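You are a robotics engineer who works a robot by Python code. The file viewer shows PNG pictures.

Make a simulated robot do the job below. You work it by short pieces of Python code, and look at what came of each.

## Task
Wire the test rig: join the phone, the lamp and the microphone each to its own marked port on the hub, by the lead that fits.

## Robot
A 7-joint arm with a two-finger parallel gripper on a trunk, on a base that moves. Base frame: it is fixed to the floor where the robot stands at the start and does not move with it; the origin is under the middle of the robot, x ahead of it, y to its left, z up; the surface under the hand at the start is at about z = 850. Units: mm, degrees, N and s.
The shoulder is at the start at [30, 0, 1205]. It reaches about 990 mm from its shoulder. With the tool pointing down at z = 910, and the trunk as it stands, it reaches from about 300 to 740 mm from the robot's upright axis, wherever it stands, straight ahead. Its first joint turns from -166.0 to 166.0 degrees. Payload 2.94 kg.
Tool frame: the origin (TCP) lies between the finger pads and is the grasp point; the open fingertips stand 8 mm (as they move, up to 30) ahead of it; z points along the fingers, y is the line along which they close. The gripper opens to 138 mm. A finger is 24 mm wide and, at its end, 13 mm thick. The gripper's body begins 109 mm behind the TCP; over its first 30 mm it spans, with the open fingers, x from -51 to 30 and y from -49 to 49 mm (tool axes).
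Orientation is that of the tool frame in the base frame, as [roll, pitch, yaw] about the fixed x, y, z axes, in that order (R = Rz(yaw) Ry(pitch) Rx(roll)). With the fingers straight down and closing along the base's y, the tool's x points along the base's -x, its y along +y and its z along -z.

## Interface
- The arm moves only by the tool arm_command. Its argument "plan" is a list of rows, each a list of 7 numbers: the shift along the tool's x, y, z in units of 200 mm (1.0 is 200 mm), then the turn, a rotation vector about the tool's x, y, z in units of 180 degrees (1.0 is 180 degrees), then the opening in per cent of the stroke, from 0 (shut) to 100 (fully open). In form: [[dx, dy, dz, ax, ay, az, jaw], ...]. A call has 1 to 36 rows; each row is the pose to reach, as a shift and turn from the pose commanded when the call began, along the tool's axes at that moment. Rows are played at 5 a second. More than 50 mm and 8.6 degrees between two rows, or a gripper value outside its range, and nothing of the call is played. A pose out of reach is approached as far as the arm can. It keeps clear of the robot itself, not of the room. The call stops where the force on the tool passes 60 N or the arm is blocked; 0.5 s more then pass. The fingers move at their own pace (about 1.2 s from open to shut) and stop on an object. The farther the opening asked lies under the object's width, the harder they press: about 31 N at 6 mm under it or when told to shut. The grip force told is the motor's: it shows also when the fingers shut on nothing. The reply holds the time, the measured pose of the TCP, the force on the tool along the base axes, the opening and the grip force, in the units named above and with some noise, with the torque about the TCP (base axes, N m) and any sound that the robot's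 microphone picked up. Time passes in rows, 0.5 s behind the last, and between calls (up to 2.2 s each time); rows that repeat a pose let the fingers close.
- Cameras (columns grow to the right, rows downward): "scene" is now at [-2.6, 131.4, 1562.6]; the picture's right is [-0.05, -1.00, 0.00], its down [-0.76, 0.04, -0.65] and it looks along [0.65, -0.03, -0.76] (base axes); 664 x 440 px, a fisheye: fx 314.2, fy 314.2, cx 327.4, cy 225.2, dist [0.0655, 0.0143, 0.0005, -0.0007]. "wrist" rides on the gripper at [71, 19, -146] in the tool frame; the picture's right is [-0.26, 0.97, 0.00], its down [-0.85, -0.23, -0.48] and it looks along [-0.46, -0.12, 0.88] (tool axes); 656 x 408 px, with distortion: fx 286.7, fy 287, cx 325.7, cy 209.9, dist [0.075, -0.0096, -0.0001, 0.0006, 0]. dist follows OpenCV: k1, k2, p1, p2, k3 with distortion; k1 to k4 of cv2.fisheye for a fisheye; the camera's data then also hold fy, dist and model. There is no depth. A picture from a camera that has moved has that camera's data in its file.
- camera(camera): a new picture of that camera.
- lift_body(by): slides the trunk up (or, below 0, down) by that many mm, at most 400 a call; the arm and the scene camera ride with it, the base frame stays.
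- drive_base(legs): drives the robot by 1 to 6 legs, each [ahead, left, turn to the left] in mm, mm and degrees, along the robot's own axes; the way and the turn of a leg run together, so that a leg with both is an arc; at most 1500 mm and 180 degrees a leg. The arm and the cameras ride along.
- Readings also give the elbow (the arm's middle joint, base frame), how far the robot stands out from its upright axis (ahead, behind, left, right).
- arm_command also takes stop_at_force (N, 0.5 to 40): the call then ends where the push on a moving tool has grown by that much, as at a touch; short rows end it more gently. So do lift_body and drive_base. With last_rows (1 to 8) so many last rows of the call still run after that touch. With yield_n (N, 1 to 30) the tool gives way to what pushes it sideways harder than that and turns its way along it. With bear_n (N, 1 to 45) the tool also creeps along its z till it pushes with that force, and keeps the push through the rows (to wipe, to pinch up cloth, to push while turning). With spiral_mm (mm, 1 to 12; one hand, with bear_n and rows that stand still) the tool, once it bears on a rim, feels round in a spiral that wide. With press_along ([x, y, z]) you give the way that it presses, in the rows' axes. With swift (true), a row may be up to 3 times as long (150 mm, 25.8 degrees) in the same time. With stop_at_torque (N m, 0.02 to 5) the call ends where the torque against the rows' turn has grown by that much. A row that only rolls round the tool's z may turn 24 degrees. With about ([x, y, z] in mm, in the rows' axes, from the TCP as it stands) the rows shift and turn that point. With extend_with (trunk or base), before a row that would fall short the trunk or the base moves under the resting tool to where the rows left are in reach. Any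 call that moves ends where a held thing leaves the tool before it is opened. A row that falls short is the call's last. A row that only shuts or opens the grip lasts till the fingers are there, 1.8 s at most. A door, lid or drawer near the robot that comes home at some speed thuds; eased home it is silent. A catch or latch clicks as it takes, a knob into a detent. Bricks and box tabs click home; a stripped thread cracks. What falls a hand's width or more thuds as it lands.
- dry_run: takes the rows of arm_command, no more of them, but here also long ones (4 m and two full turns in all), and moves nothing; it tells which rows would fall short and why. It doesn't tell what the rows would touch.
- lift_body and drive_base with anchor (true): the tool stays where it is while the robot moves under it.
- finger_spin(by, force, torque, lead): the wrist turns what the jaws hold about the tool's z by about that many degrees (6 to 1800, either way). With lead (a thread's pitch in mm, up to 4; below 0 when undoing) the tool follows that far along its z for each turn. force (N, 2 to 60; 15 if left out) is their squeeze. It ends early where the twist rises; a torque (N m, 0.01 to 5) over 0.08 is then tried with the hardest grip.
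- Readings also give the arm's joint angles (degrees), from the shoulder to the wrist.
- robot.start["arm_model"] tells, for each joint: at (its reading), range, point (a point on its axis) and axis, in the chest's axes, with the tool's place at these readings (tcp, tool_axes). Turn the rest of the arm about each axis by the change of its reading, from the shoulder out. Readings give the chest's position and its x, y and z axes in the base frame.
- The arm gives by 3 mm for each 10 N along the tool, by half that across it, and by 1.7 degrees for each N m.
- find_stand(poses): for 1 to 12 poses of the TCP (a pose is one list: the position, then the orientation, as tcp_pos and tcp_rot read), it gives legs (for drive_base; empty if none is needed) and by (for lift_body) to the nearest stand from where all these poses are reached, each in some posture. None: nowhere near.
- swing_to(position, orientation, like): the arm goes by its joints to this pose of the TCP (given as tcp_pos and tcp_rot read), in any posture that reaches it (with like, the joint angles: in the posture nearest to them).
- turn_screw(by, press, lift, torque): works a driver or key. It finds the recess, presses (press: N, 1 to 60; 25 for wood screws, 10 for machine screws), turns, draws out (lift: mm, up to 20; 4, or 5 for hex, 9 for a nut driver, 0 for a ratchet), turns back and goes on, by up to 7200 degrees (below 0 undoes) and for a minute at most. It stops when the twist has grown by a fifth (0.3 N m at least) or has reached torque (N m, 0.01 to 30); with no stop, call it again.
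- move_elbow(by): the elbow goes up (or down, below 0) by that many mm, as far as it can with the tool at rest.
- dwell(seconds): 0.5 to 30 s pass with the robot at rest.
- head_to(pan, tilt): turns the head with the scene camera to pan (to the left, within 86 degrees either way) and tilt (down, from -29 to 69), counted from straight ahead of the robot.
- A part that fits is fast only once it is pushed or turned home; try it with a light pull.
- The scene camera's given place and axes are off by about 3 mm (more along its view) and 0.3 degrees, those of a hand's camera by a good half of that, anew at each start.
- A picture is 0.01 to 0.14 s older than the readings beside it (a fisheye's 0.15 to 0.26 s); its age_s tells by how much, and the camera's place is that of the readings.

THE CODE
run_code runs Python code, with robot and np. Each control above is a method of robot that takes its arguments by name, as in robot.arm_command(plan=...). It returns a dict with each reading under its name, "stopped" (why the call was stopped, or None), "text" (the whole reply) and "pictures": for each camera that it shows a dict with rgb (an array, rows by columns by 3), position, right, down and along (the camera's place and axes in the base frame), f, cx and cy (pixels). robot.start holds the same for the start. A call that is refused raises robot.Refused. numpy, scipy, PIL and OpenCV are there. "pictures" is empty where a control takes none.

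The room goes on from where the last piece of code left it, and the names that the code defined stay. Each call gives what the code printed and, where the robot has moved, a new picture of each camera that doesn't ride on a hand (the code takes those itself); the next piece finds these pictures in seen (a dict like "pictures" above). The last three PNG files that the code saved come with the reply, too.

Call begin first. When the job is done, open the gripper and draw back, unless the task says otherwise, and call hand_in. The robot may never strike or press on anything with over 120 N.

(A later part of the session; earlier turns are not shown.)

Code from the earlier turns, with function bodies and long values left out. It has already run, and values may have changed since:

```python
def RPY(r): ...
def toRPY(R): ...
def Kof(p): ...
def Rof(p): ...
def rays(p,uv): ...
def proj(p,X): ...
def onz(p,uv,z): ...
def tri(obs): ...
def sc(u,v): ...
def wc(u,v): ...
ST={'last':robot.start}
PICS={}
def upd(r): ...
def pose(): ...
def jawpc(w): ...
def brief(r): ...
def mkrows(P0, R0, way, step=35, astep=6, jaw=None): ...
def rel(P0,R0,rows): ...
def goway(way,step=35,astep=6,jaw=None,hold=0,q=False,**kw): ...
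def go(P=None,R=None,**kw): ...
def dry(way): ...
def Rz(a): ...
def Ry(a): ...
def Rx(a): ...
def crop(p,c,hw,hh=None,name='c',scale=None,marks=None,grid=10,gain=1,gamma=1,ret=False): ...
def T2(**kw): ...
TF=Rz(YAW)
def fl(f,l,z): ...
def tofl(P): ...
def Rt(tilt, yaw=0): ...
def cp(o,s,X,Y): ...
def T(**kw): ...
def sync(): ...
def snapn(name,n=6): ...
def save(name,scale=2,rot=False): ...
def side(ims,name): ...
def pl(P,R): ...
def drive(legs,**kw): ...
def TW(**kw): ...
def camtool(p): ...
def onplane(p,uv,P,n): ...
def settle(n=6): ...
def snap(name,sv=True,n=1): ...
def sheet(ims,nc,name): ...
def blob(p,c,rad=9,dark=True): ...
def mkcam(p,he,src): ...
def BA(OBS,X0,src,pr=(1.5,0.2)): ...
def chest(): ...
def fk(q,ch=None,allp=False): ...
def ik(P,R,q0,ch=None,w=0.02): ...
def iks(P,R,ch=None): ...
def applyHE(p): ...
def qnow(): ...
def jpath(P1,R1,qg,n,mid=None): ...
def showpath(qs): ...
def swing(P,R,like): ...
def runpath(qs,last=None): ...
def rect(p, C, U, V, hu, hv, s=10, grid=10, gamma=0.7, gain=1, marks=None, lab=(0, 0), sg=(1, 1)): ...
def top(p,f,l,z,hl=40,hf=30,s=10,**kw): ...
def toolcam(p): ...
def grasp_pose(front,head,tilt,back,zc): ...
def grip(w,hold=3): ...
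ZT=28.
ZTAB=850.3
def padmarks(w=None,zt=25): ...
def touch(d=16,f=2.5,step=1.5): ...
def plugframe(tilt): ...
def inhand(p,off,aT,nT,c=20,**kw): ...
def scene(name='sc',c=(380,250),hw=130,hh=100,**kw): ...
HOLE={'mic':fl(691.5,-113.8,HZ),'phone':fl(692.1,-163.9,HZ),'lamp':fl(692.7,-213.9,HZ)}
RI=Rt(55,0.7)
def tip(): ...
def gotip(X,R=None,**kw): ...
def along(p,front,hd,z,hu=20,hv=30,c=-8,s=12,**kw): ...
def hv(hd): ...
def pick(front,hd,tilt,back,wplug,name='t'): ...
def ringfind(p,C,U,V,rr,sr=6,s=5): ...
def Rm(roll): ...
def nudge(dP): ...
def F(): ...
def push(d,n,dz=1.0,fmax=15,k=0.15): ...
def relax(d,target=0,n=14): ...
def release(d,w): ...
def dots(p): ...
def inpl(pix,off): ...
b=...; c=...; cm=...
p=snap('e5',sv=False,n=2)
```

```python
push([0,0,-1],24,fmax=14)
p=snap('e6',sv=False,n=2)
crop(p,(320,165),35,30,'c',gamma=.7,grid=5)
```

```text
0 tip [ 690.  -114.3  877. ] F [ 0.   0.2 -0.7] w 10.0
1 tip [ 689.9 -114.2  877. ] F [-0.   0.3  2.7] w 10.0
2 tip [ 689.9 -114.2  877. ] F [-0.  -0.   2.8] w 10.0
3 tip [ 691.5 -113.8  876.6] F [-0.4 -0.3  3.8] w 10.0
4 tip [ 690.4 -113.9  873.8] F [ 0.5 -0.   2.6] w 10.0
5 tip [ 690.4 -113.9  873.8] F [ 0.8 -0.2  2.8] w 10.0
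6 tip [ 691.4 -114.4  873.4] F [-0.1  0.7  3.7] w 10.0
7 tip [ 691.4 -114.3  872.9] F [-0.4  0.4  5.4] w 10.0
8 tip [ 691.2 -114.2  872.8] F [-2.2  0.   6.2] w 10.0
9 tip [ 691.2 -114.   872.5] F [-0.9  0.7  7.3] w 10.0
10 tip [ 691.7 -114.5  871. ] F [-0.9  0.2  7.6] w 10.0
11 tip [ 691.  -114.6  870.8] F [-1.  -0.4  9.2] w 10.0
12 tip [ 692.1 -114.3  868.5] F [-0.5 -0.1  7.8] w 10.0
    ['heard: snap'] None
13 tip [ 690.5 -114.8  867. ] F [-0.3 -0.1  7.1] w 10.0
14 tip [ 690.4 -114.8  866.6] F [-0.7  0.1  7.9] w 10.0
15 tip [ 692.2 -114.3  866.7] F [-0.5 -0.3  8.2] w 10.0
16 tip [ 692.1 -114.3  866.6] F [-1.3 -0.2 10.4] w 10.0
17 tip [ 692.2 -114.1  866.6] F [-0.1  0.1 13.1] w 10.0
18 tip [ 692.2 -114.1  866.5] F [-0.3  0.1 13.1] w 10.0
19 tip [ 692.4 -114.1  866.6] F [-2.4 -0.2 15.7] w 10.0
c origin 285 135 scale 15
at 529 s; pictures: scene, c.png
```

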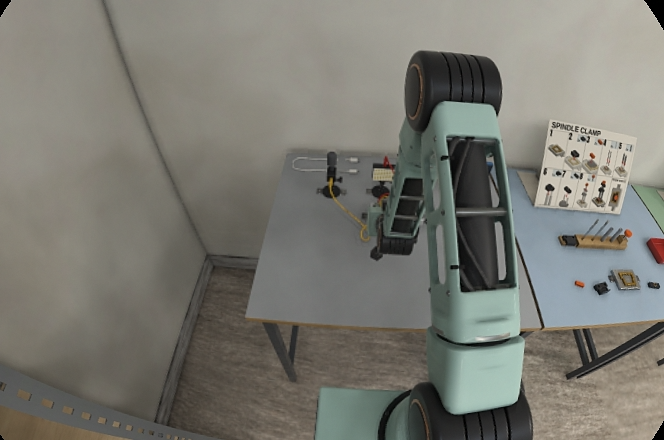

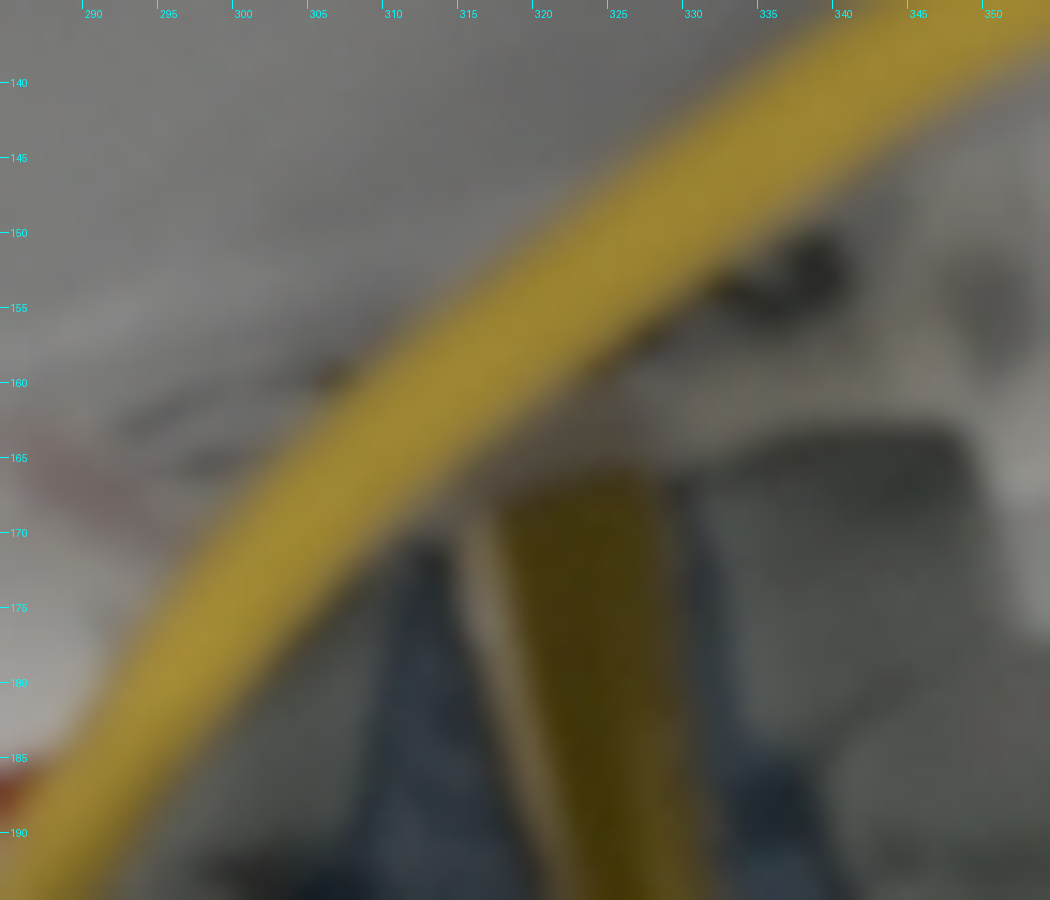

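```python
def release(d,w,dist=80):
    relax(d,-2.0); relax(d,0.5)
    sync(); r=grip(w,3); settle(); sync()
    P,R=ST['cmd']
    r=go(P-R[:,2]*20-np.array(d)*3,step=4,stop_at_force=3)
    if r['stopped']: return
    r=go(P-R[:,2]*dist-np.array(d)*8,step=5,stop_at_force=3)
release([0,0,-1],17)
p=snap('e7')
```

```text
0 tip [ 692.4 -114.1  866.6] F [-2.1 -0.2 15.3]
1 tip [ 692.4 -114.2  866.7] F [ 0.5  0.1 11.1]
2 tip [ 692.1 -114.3  866.6] F [1.3 0.2 6. ]
3 tip [ 692.  -114.3  866.7] F [2.2 0.1 2.4]
4 tip [ 691.8 -114.3  866.6] F [1.2 0.2 0.4]
5 tip [ 691.8 -114.2  866.6] F [ 0.3 -0.  -2.5]
0 tip [ 691.8 -114.2  866.6] F [-0.3  0.  -3.4]
1 tip [ 691.8 -114.3  866.6] F [-0.9  0.1 -1.1]
2 tip [ 691.7 -114.2  866.6] F [-0.7 -0.2 -0.6]
3 tip [ 691.8 -114.3  866.6] F [1.9 0.  2.2]
4 tip [ 691.9 -114.2  866.7] F [0.9 0.1 0.5]
t 542.3 pos [675.4, 39.8, 907.4] rot [179.7, 55.2, -166.3] F [-0.9, -0.3, 0.5] T [0.01, 0.0, 0.01] w 16.7 g 0.0 stop None
    mean force: [0.27, 0.02, 0.17] | joints allow a turn about the tool's z of: [280.0, -270.0]
t 544.9 pos [659.2, 35.4, 920.1] rot [179.7, 55.2, -166.3] F [0.1, 0.1, -0.5] T [0.0, -0.02, 0.02] w 16.7 g 0.1 stop None
    joints allow a turn about the tool's z of: [280.0, -280.0]
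t 547.9 pos [611.7, 22.8, 961.2] rot [179.8, 54.9, -166.3] F [0.6, 0.6, 0.2] T [-0.04, 0.02, -0.03] w 16.7 g 0.0 stop None
    joints allow a turn about the tool's z of: [280.0, -290.0]
at 549 s; pictures: scene, e7.png
```

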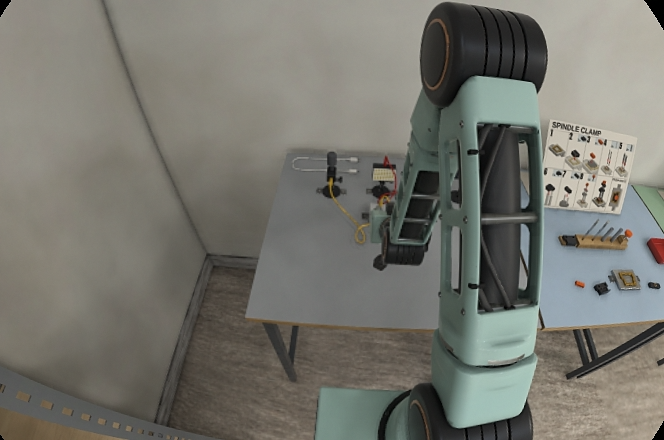

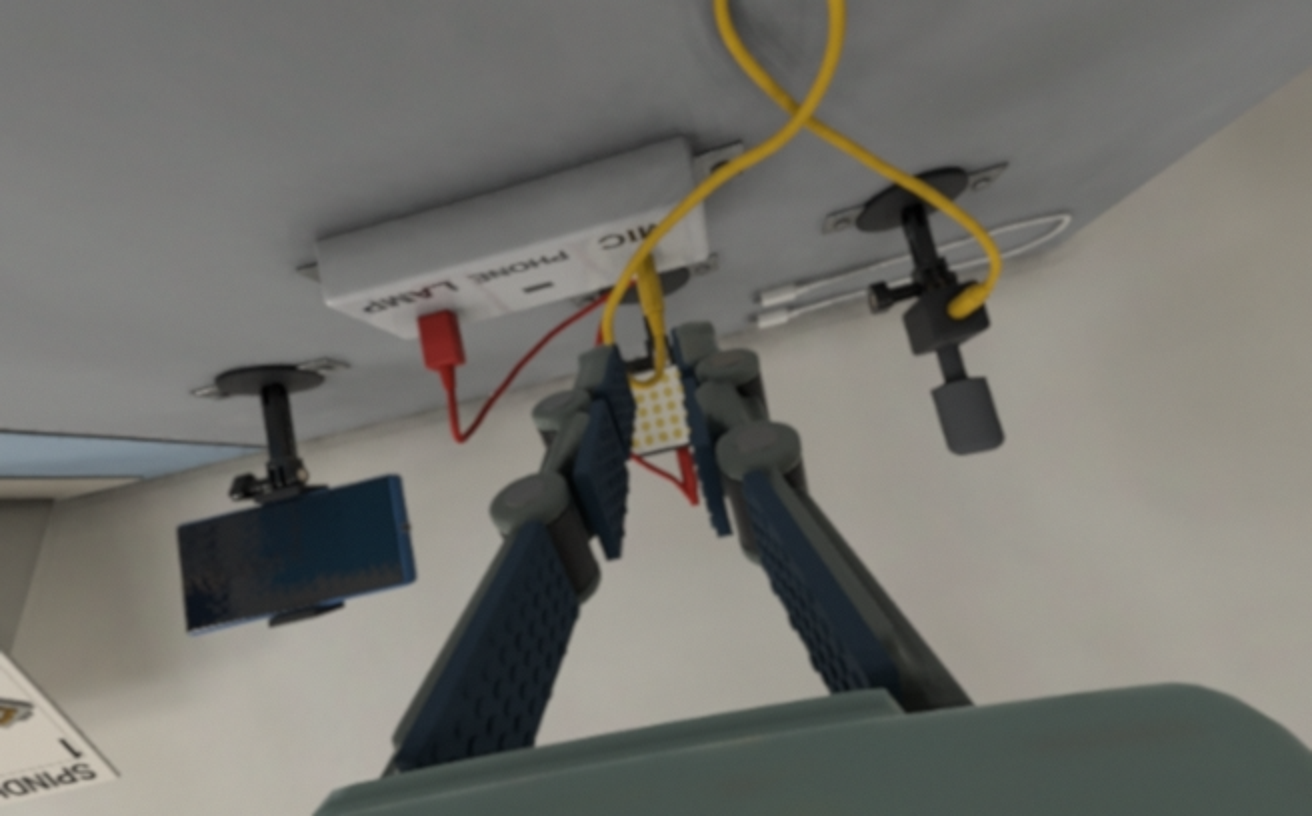

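```python
P,R=ST['cmd']
r=go(P-R[:,2]*40,step=5,stop_at_force=3)
r=go(fl(600,-130,1060),Rt(55,0),step=20)
tg=(fl(600,-150,1130),Rt(0,0))
qs=jpath(*tg,[0,20,0,110,0,50,0],4); showpath(qs)
r=runpath(qs,tg)
for i in range(3):
    r=drive([[50 if i<2 else 45,7,0]])
    if r['stopped']: break
```

```text
t 550.9 pos [578.3, 16.2, 984.1] rot [179.8, 55.1, -166.3] F [0.4, -0.5, -0.4] T [-0.04, -0.01, 0.0] w 16.7 g 0.0 stop None
    joints allow a turn about the tool's z of: [280.0, -290.0]
t 552.4 pos [613.0, 8.8, 1060.2] rot [-179.5, 54.9, -166.5] F [-0.8, -0.4, -0.8] T [0.02, -0.02, 0.0] w 16.7 g 0.1 stop None
    joints allow a turn about the tool's z of: [290.0, -300.0]
[ -4.  12.  -1. 134.   7.  -9.  -2.] tcp [ 599. -135. 1078.] z [ 0.69  0.02 -0.73] x [-0.73  0.02 -0.69] cam [ 447. -117. 1135.] elb [ 187. -153. 1545.]
[ -2.  12.  -1. 122.   4.  16.  -1.] tcp [ 600. -140. 1095.] z [ 0.51  0.03 -0.86] x [-0.86  0.03 -0.51] cam [ 464. -124. 1186.] elb [ 185. -157. 1546.]
[ -1.  16.  -0. 107.   2.  41.  -0.] tcp [ 600. -145. 1113.] z [ 0.27  0.03 -0.96] x [-0.96  0.01 -0.27] cam [ 492. -129. 1234.] elb [ 213. -158. 1536.]
[-1. 26.  0. 88. -0. 67.  1.] tcp [ 600. -150. 1130.] z [ 0.  0. -1.] x [-1.  0.  0.] cam [ 529. -131. 1276.] elb [ 265. -157. 1510.]
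t 557.0 pos [617.1, -10.2, 1130.5] rot [180.0, 0.0, -166.9] F [0.6, -0.7, -0.5] T [0.0, -0.05, 0.0] w 16.7 g 0.2 stop None
[-1.  25.8 -0.4 87.7  0.2 66.5  1. ]
t 558.2 pos [665.6, 8.3, 1129.5] rot [180.0, 0.1, -166.9] F [-0.5, 1.4, -0.2] T [0.0, 0.0, 0.02] w 16.7 g 0.2 stop None
   dt 1.2 base [128.6, -126.2, 13.5] fl [  96.65 -152.06    0.  ] [603.0, 283.0, 283.0, 283.0]
t 559.4 pos [711.3, 26.2, 1130.8] rot [180.0, 0.1, -166.9] F [-0.1, -0.5, 0.4] T [-0.01, -0.01, -0.01] w 16.7 g 0.0 stop None
   dt 1.2 base [175.1, -105.9, 13.5] fl [ 146.54 -142.83    0.  ] [603.0, 283.0, 283.0, 283.0]
t 560.6 pos [753.4, 45.1, 1129.9] rot [180.0, 0.1, -166.9] F [1.2, -0.6, 1.3] T [-0.04, -0.01, 0.0] w 16.7 g 0.1 stop None
   dt 1.2 base [219.9, -90.3, 13.4] fl [ 193.71 -137.79    0.  ] [603.0, 283.0, 283.0, 283.0]
at 561 s; pictures: scene
```

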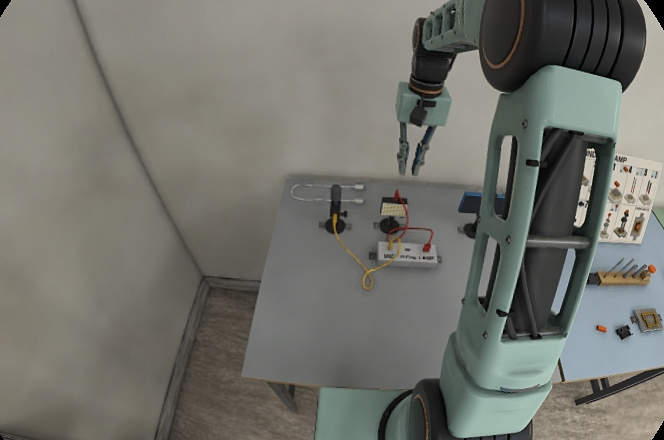

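```python
settle(); sync()
PS=fl(797.8,-308.3,968.5)
for i,(P,R) in enumerate([(fl(750,-260,1040),Rt(25,-45)),(fl(785,-275,1035),Rt(35,-75)),(fl(790,-290,1060),Rt(15,-90))]):
    r=go(P,R,jaw=60,q=True); print(qnow(),tofl(r['elbow']),r['stopped'])
    p=snap('q%d'%i,sv=False,n=3); print(tofl(p['position']))
def phv(k,**kw): return rect(k,PS,fl(-1,0,0),[0,0,1],14,14,s=14,lab=(tofl(PS)[0],PS[2]),sg=(-1,1),grid=5,gamma=.6,**kw)
sheet([phv(k) for k in ('q0','q1','q2','d3','d8','e3')],3,'c')
```

```text
[-13.2  26.2 -23.3 111.6 -12.9  24.7  50. ] [ 404.94 -105.42 1509.3 ] None
[ 676.23 -159.41 1140.  ]
[-29.3  43.4 -40.1  96.  -11.7  39.   84.1] [ 465.78  -27.08 1444.4 ] None
[ 768.02 -135.27 1112.89]
[ -9.9  42.  -29.6  79.9   5.7  59.3  75.2] [ 482.62 -105.63 1446.3 ] None
[ 810.97 -186.33 1181.75]
at 573 s; pictures: scene, c.png
```

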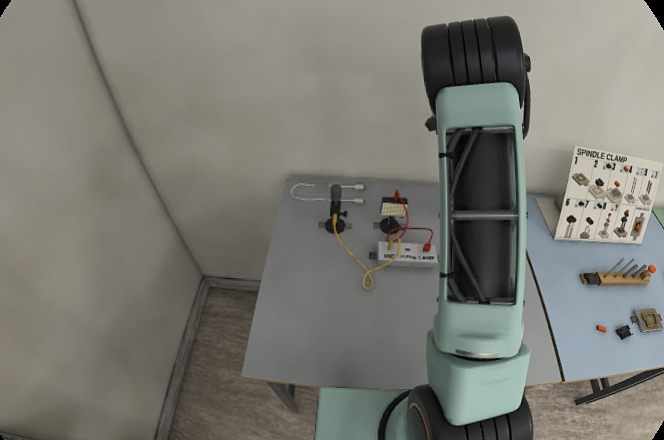

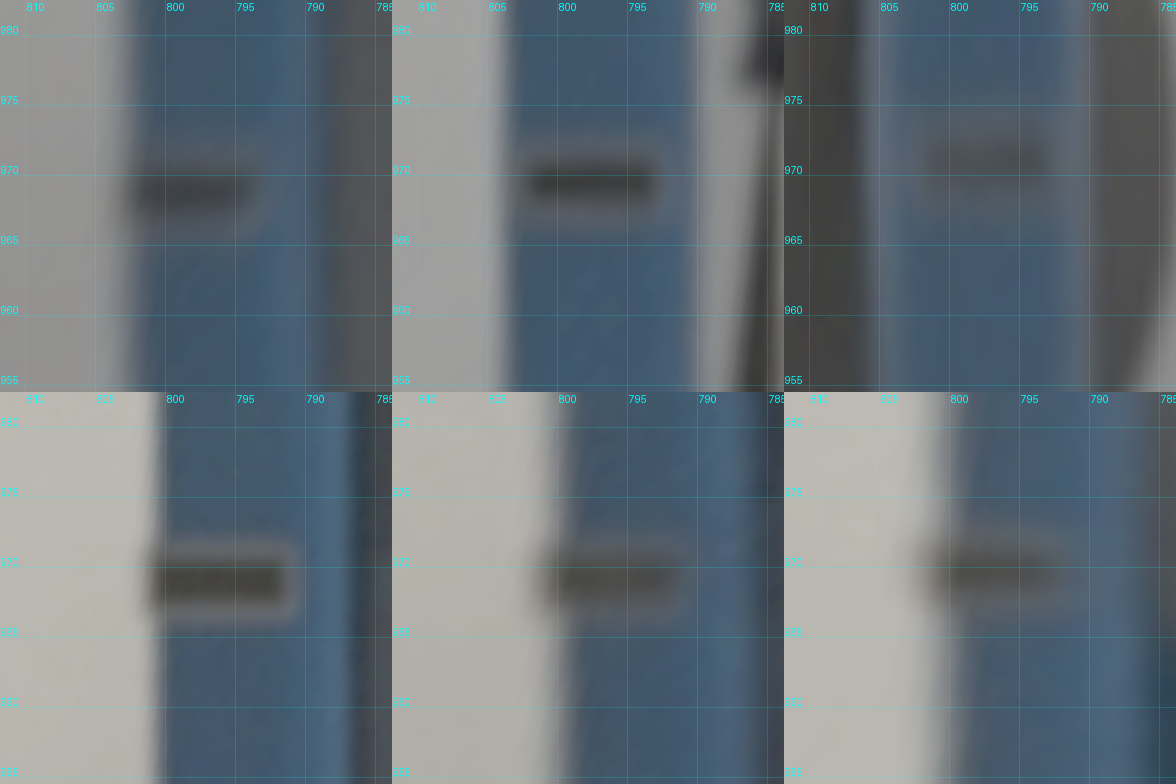

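```python
ob=[(PICS[k],proj(PICS[k],fl(f,-308.3,z))[0]) for k,f,z in [('q0',798.3,968.7),('q1',797.5,969.5),('q2',797.5,971),('d3',796.2,969.1),('d8',796.3,969.2),('e3',797.3,969.6)]]
PS,e=tri(ob); print(tofl(PS),e)
r=goway([(fl(760,-230,1110),Rt(0,-60)),(fl(780,-100,1110),Rt(5,0))],jaw=60); print(qnow())
r=goway([(fl(860,-50,1090),Rt(10,0))]); print(qnow())
snap('w1',n=2)
```

```text
[ 797.51 -308.83  969.14] [[-1.0, 0.5], [-0.1, 0.1], [-0.0, -0.6], [1.3, 0.2], [0.5, 0.2], [-0.4, -0.4]]
t 576.8 pos [782.2, 78.1, 1110.5] rot [179.9, 5.1, -166.9] F [-0.6, -0.4, 0.4] T [-0.02, 0.01, 0.02] w 82.8 g 0.0 stop None
    joints allow a turn about the tool's z of: [210.0, -210.0]
[-5.9 28.7 -3.3 86.8  1.7 59.3  2.7]
t 577.8 pos [850.6, 148.6, 1088.3] rot [179.9, 9.8, -167.1] F [0.3, -0.3, 0.7] T [0.02, -0.03, 0.01] w 82.8 g 0.0 stop None
    joints allow a turn about the tool's z of: [190.0, -200.0]
[-9.8 40.7 -3.1 70.5  0.9 59.   7.8]
at 579 s; pictures: scene, w1.png
```

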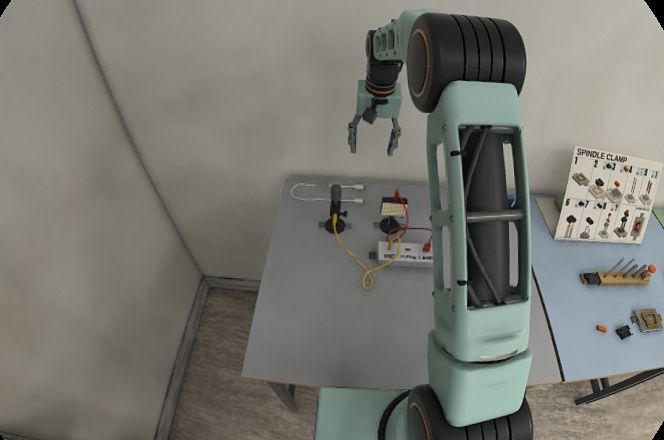

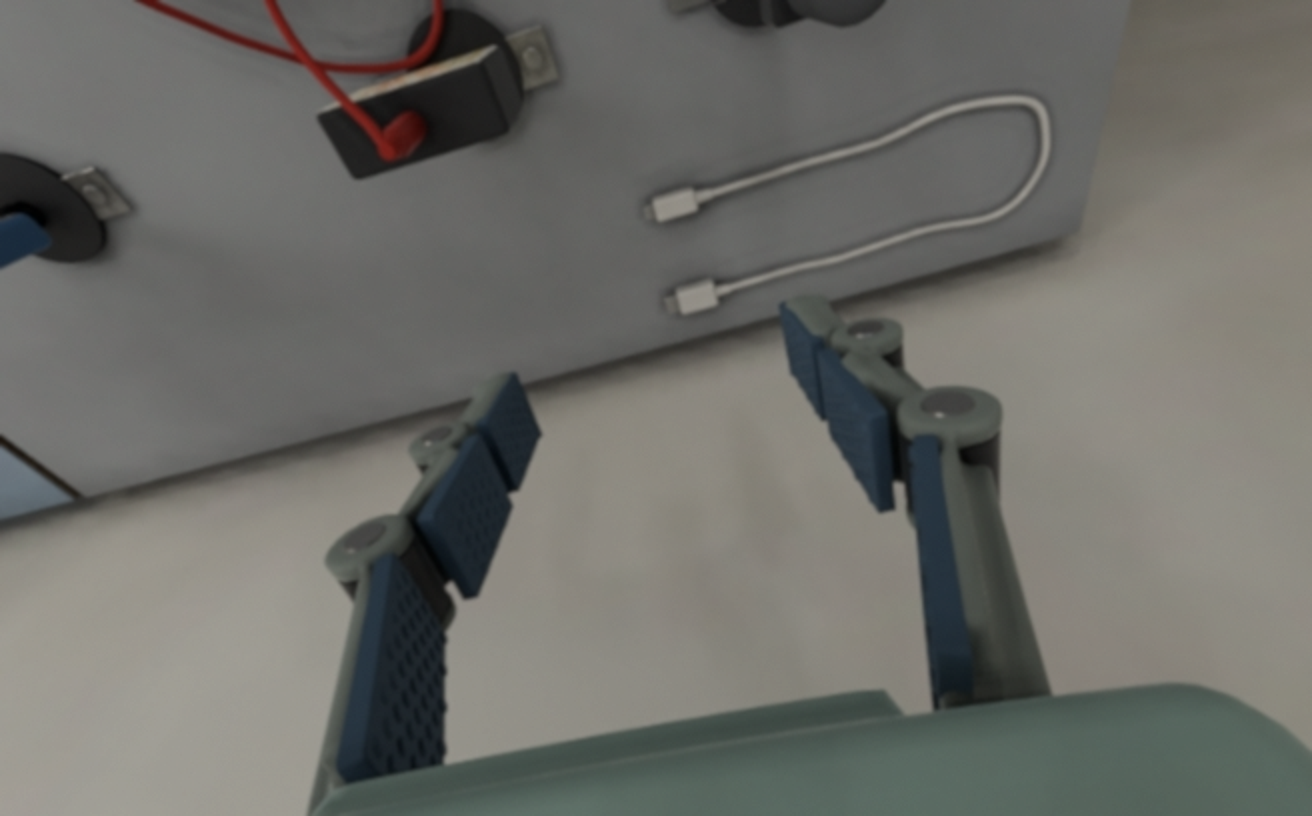

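```python
top('w1',925,-20,857,70,75,s=6).save('c.png')
print(tofl(onz(PICS['w1'],[wc(300,440),wc(700,335),wc(1080,232)],850)))
for tilt in (0,15,25):
    P,R=grasp_pose((891,-42),270,tilt,23,ZTAB)
    q,e=ik(P,R,np.array([-10,60,0,60,-30,60,-60.]),w=np.array([.001,.001,.05,.001,.001,.001,.001])); print(tilt,q.round(0),e)
```

```text
[[ 987.02 -358.86  850.  ]
 [ 984.01  -33.6   850.  ]
 [ 982.56  219.    850.  ]]
0 [ -9.  71.   0.  47.  -0.  62. -81.] 2.7666438184886575e-05
15 [-15.  77.   0.  36. -15.  71. -69.] 5.7749725937129255e-05
25 [-19.  87.   0.  18. -24.  84. -66.] 0.0003580523732455643
at 579 s; pictures: c.png
```

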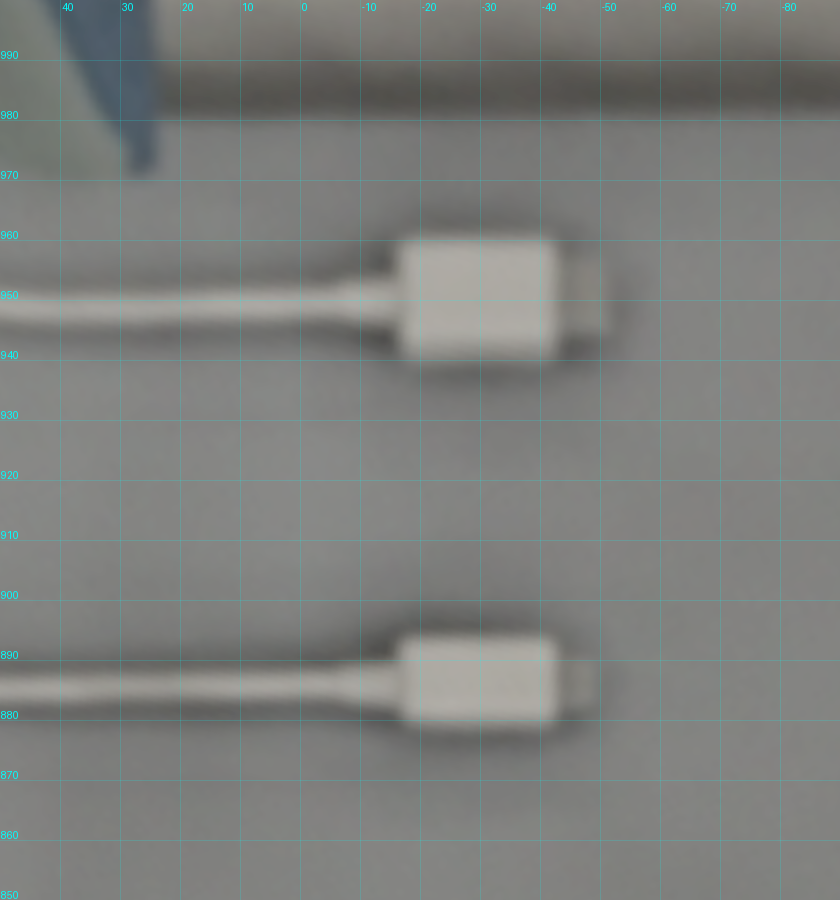

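```python
def grasp_poseB(front,head,tilt,back,zc):
    a=fl(*hv(head)); R=Rt(tilt,head)
    corner=fl(front[0],front[1],zc)-a*back
    return corner-R@np.array([12,0,ZT]),R
fr=np.array([887.3,-42.5,0]); hd=-89.3
P,R=grasp_poseB(fr,hd,15,25,ZTAB+25)
way=[(fl(850,-40,1090),Rt(10,-45)),(P+[0,0,170],R),(P,R)]
dry(way)
r=goway(way[:2],jaw=jawpc(36),step=25); print(qnow(),tofl(r['elbow']))
r=go(P,R,step=12); print(qnow(),tofl(r['elbow']))
p=snap('w2',n=3)
along('w2',fr,hd,857,hu=25,hv=30,c=-12).save('c.png')
```

```text
every row is in reach
t 582.9 pos [868.7, 177.4, 1075.5] rot [180.0, 15.3, 103.7] F [0.0, -0.5, -0.5] T [0.03, 0.0, 0.04] w 35.7 g 0.0 stop None
    joints allow a turn about the tool's z of: [80.0, -280.0]
[-21.7  64.8 -24.8  31.    7.4  89.2  99.6] [ 541.64  -23.17 1326.2 ]
t 586.3 pos [869.9, 178.6, 905.8] rot [180.0, 15.1, 103.7] F [0.5, 0.3, 0.2] T [0.01, 0.0, -0.02] w 35.7 g 0.1 stop None
    joints allow a turn about the tool's z of: [80.0, -290.0]
[-22.9  74.6 -23.3  39.9   8.3  71.2 102.4] [ 556.95  -14.31 1266.9 ]
at 588 s; pictures: scene, w2.png, c.png
```

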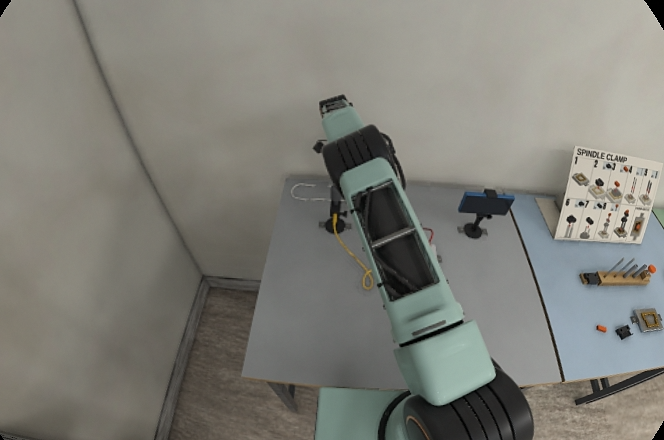

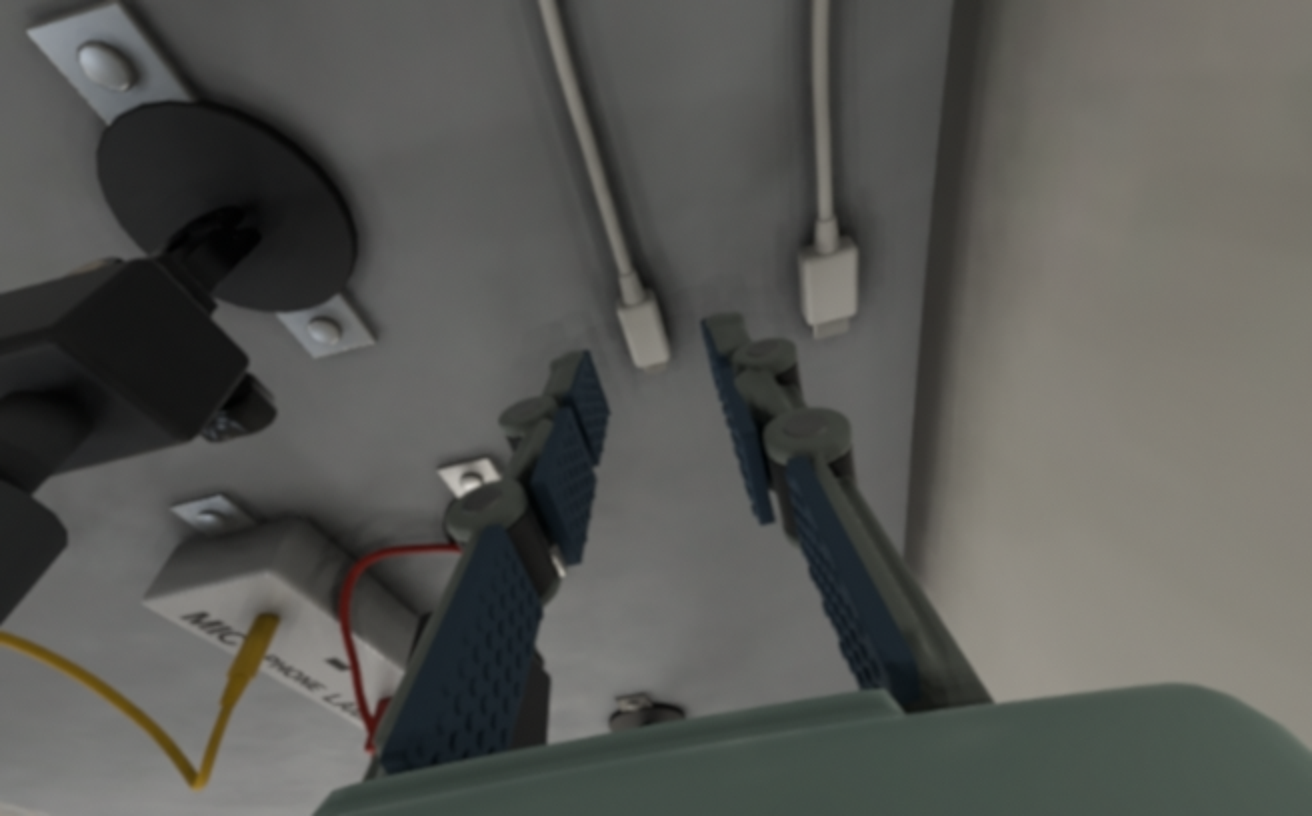

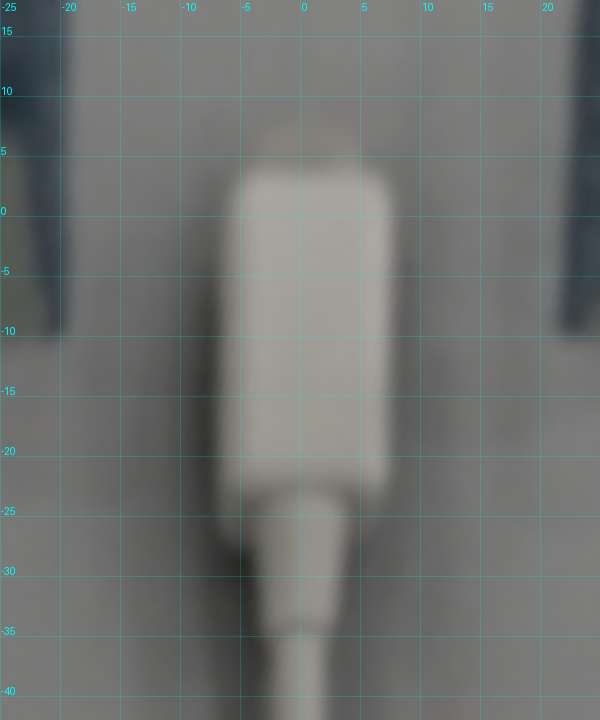

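```python
def pickB(front,hd,tilt,back,wplug,name):
    P,R=grasp_poseB(front,hd,tilt,back,ZTAB+14)
    r=go(P,R,jaw=jawpc(wplug+8),step=8,q=True); settle()
    r=go(P-[0,0,7],step=4,q=True)
    touch(13)
    r=go(jaw=jawpc(wplug+1.5),hold=3,q=True)
    r=go(ST['cmd'][0]+[0,0,1.5],q=True); touch(6,f=2,step=1)
    p0=snap(name+'0',sv=False)
    r=go(jaw=jawpc(max(wplug-3,0)),hold=4,q=True); print(r['width'],r['grasp_force'])
    r=go(jaw=0,hold=3,q=True); print(r['width'],r['grasp_force'])
    p1=snap(name+'1',sv=False); ST['gripP']=pose()
    r=go(ST['cmd'][0]+[0,0,6],step=2,q=True); print(r['width'],r['grasp_force'],r['stopped'])
    r=go(ST['cmd'][0]+[0,0,24],step=6); p2=snap(name+'2',sv=False,n=2)
    side([crop(p,(327,190),28,48,scale=7,gamma=.7,ret=True) for p in (p0,p1,p2)],'c')
    print('grip z',ST['gripP'][0][2])
fr=np.array([887.0,-44.2,0]); hd=-89.8
pickB(fr,hd,15,25.5,13.5,'wc')
```

```text
touch corner [886.88 -43.98 856.96] [0.18, -0.26, 0.33]
touch corner [887.1  -43.01 856.76] [0.06, 0.21, 0.02]
13.3 9.5
13.3 27.4
13.3 27.1 None
t 604.3 pos [869.4, 177.0, 910.9] rot [180.0, 15.0, 103.4] F [0.2, 0.6, -0.5] T [-0.03, -0.01, 0.01] w 13.3 g 27.2 stop None
    joints allow a turn about the tool's z of: [80.0, -290.0]
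grip z 880.7
at 606 s; pictures: scene, c.png
```

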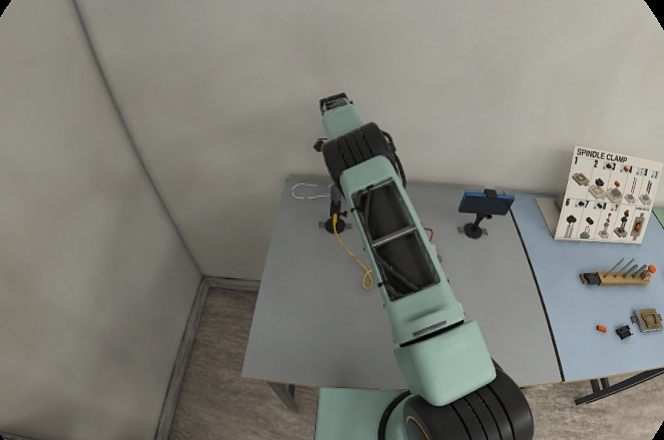

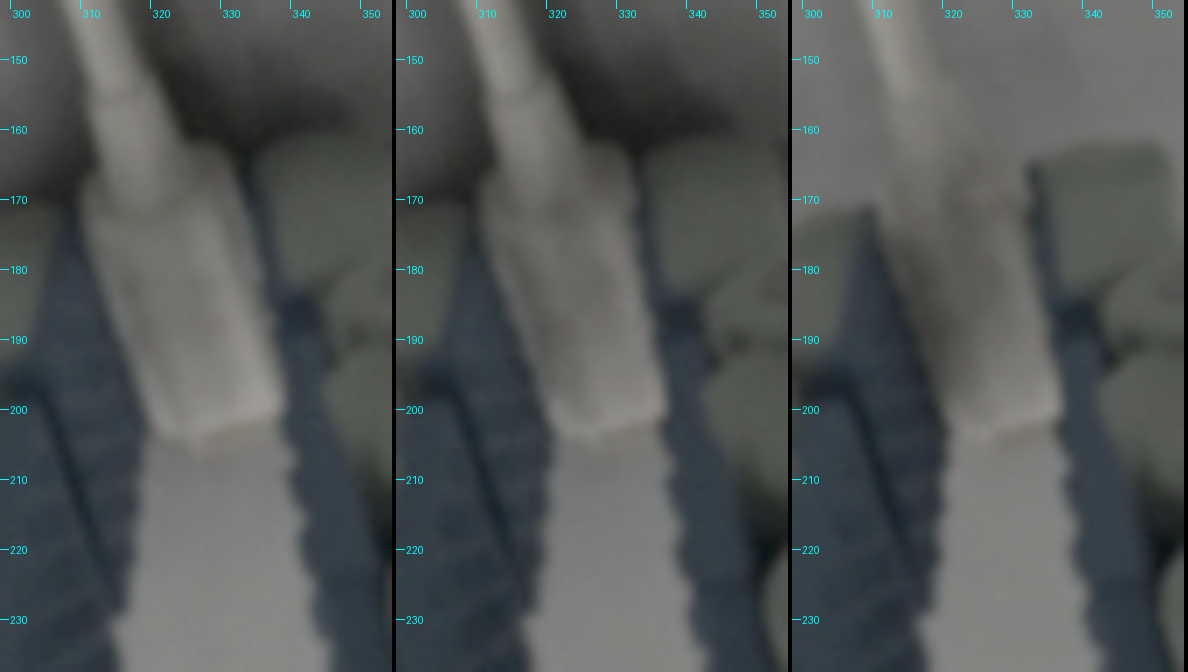

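```python
t=np.radians(15); aT=np.array([-np.cos(t),0,np.sin(t)]); nT=np.array([-np.sin(t),0,-np.cos(t)])
print(inpl([(328.5,202.5),(320,204.5),(336.5,200.5)],22.1),inpl([(331,205.5),(326.5,206.3)],24.8))
RP=Rt(15,-89.3)
def rolled(R,roll): return TF@Ry(-roll)@TF.T@R
way=[(fl(882,-10,1000),RP),(fl(875,-20,1100),rolled(RP,5)),(fl(870,-100,1200),rolled(RP,20)),(fl(870,-190,1290),rolled(RP,35))]
dry(way)
r=goway(way,step=12,astep=3); print(qnow(),tofl(r['elbow']))
settle(); scene(c=(400,170),hw=130,hh=110)
```

```text
[[-1.24 19.96]
 [-7.12 19.92]
 [ 4.28 19.89]] [[-0.67 25.51]
 [-3.8  25.26]]
every row is in reach
t 614.5 pos [892.6, 10.3, 1290.0] rot [144.1, 12.4, 95.0] F [-0.2, 0.5, -0.3] T [-0.03, 0.0, 0.04] w 13.3 g 27.2 stop None
    joints allow a turn about the tool's z of: [110.0, -280.0]
[-27.1  21.2 -34.9  81.5  -2.5  45.4  93.4] [ 367.09  -83.68 1526.4 ]
sc origin 270 60 scale 4
at 616 s; pictures: scene, sc.png
```

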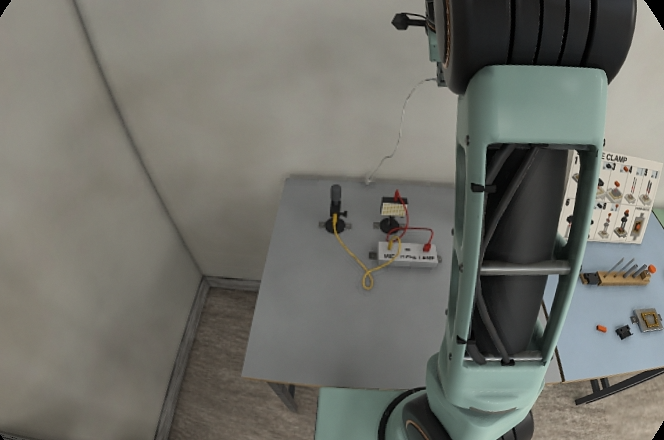

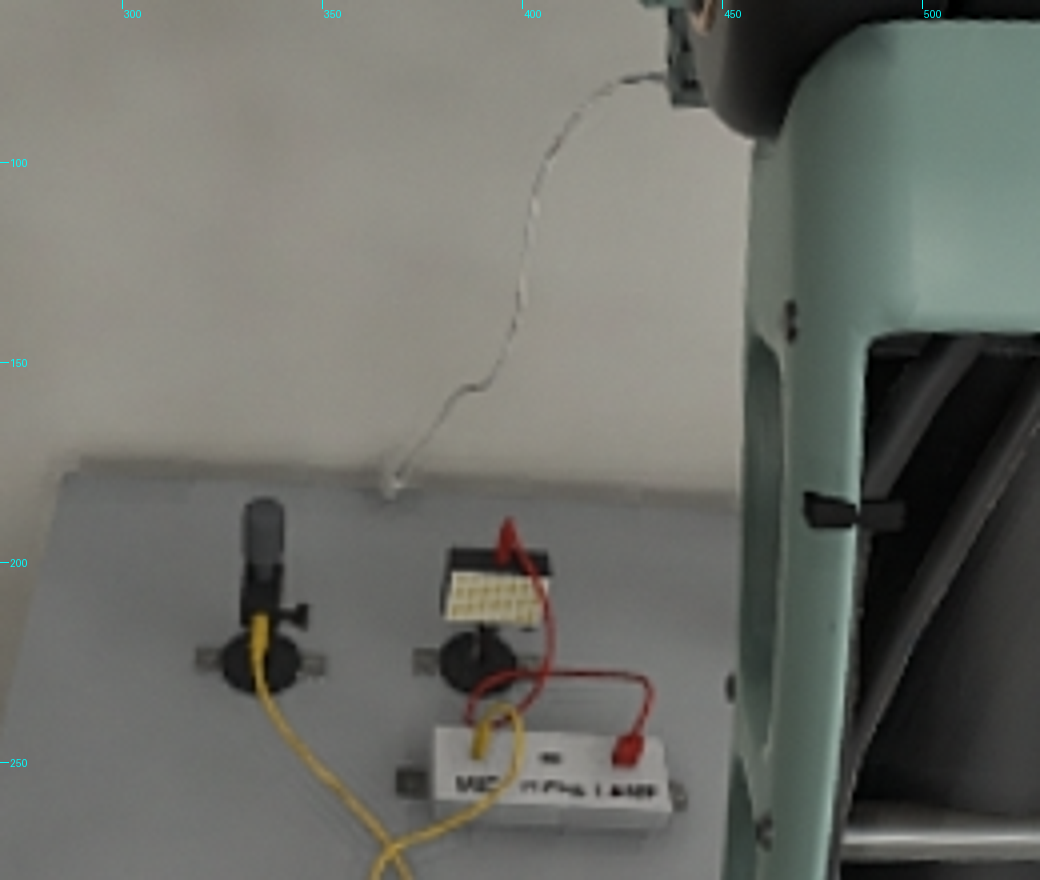

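```python
way=[(fl(875,-180,1350),rolled(RP,40)),(fl(870,-200,1400),rolled(RP,40)),(fl(865,-325,1420),rolled(RP,40))]
dry(way)
r=goway(way,step=8,astep=3); print(qnow(),tofl(r['elbow']))
r=upd(robot.dwell(seconds=3)); scene(c=(430,140),hw=130,hh=130)
```

```text
every row is in reach
t 622.2 pos [917.8, -122.2, 1420.5] rot [138.9, 11.7, 93.9] F [-0.8, -0.2, -0.8] T [-0.05, 0.03, 0.02] w 13.3 g 27.0 stop None
    joints allow a turn about the tool's z of: [110.0, -260.0]
[ -7.2  20.7 -33.   62.5  10.9  57.2  73. ] [ 377.5  -137.75 1527.2 ]
sc origin 300 10 scale 3
at 626 s; pictures: scene, sc.png
```

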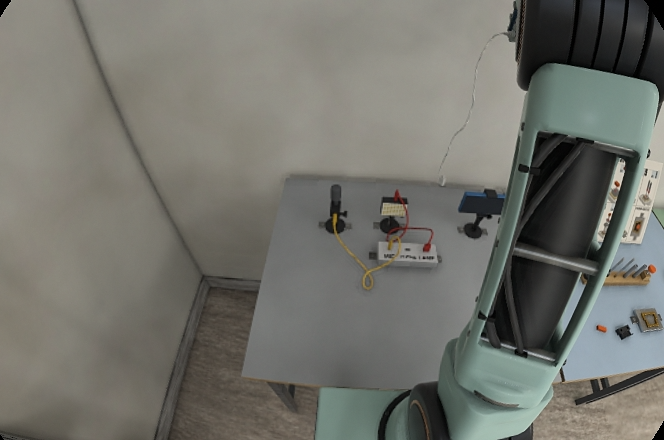

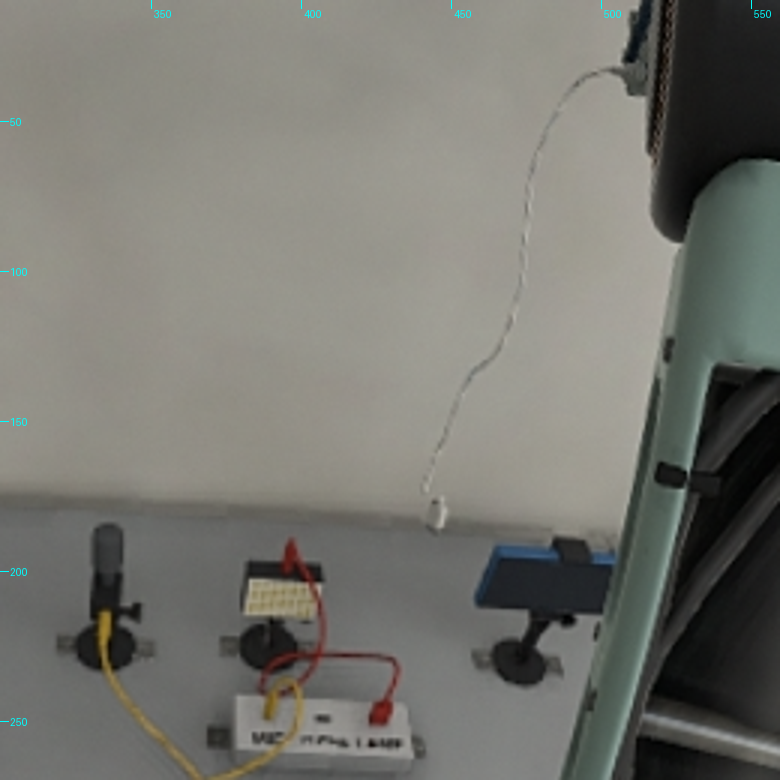

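```python
ps=PICS['sc']
for f in (860,880,900): print(tofl(onplane(ps,[(445,186),(442,173),(475,80)],fl(f,0,0),fl(1,0,0))).round(0).tolist())
way=[(fl(850,-330,1470),rolled(RP,40)),(fl(700,-335,1490),rolled(RP,35)),(fl(590,-400,1480),rolled(RP,25))]
dry(way)
for P,R in way: print(ik(P,R,qnow())[0].round(0))
```

```text
[[860.0, -273.0, 969.0], [860.0, -251.0, 1016.0], [860.0, -263.0, 1294.0]]
[[880.0, -281.0, 952.0], [880.0, -259.0, 1000.0], [880.0, -271.0, 1286.0]]
[[900.0, -289.0, 934.0], [900.0, -267.0, 984.0], [900.0, -279.0, 1278.0]]
every row is in reach
[ -4.  21. -33.  53.  12.  66.  72.]
[ -9.  -1. -30.  72.  -3.  71.  73.]
[ -3.  -6. -35.  74.  -3.  82.  60.]
at 627 s; pictures: scene
```

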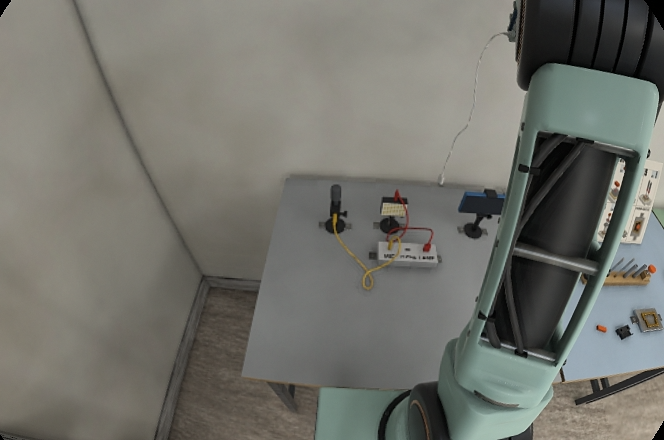

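```python
way=[(fl(840,-315,1485),rolled(RP,40)),(fl(700,-320,1490),rolled(RP,35)),(fl(590,-400,1480),rolled(RP,25)),(fl(560,-470,1390),rolled(RP,10))]
dry(way)
r=goway(way,step=9,astep=3); print(qnow(),tofl(r['elbow']))
r=upd(robot.head_to(pan=-25,tilt=50))
r=upd(robot.dwell(seconds=3))
```

```text
every row is in reach
t 639.0 pos [651.7, -330.4, 1389.9] rot [169.5, 14.8, 101.2] F [-0.6, -0.4, -0.6] T [0.01, 0.0, -0.03] w 13.3 g 27.3 stop None
    joints allow a turn about the tool's z of: [170.0, -220.0]
[ -1.1   3.8 -46.8  78.1  -0.8  81.6  45.9] [ 271.24 -160.25 1560.8 ]
at 644 s; pictures: scene
```

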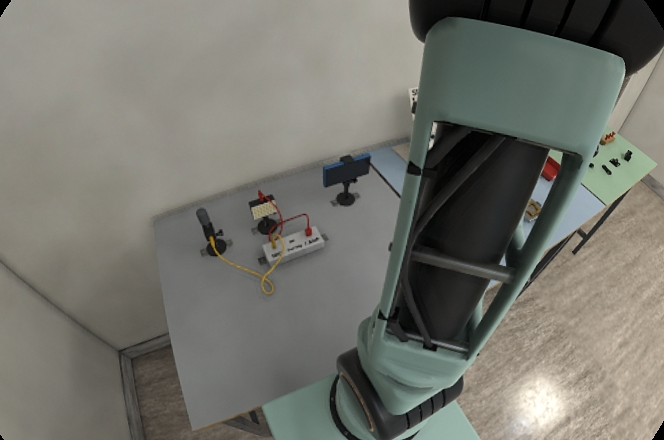

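```python
r=go(fl(560,-470,1370),Rt(0,-89.3),step=8,astep=3); r=upd(robot.dwell(seconds=2))
p=snap('w3'); print(tofl(p['position']))
```

```text
t 645.4 pos [651.1, -330.9, 1369.1] rot [-179.9, -0.1, 103.8] F [1.0, 0.4, 0.0] T [-0.02, -0.01, -0.05] w 13.3 g 27.0 stop None
    joints allow a turn about the tool's z of: [150.0, -210.0]
[ 579.66 -399.74 1513.81]
at 649 s; pictures: scene, w3.png
```

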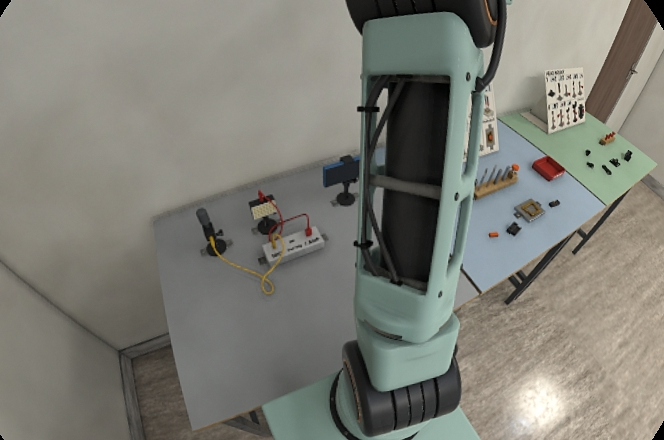

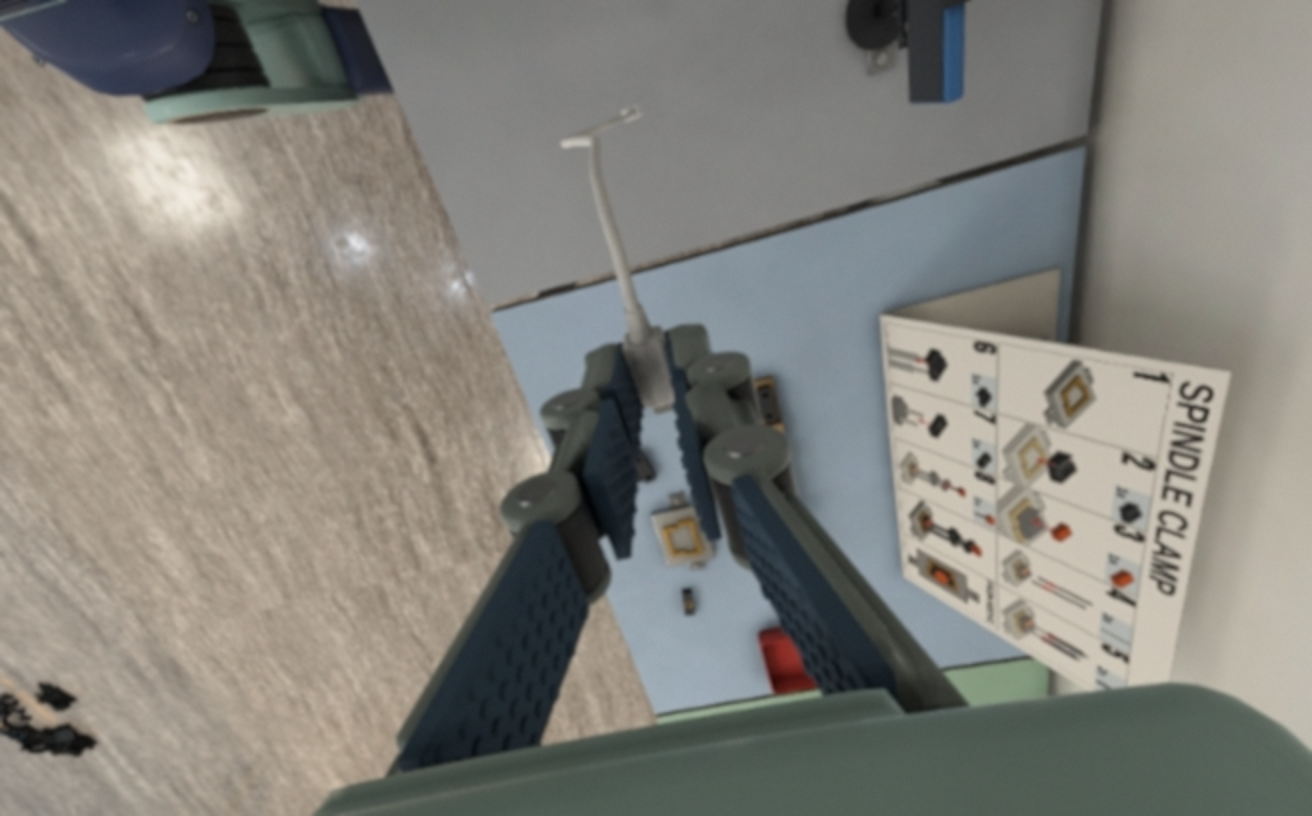

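```python
R0=Rt(0,-89.3)
way=[(fl(560,-468,1325),R0),(fl(560,-425,1280),R0),(fl(565,-365,1215),R0)]
r=goway(way,step=7); print(qnow(),tofl(r['elbow']))
p=snap('w4'); print(tofl(p['position']))
```

```text
t 654.8 pos [632.1, -227.0, 1214.5] rot [-179.9, 0.0, 103.7] F [-0.3, 0.7, -0.2] T [-0.02, -0.01, 0.0] w 13.3 g 26.9 stop None
    joints allow a turn about the tool's z of: [170.0, -220.0]
[ -8.6   7.2 -46.4 102.    5.3  73.2  50.7] [ 295.65 -151.96 1552.5 ]
[ 584.45 -294.18 1358.76]
at 656 s; pictures: scene, w4.png
```

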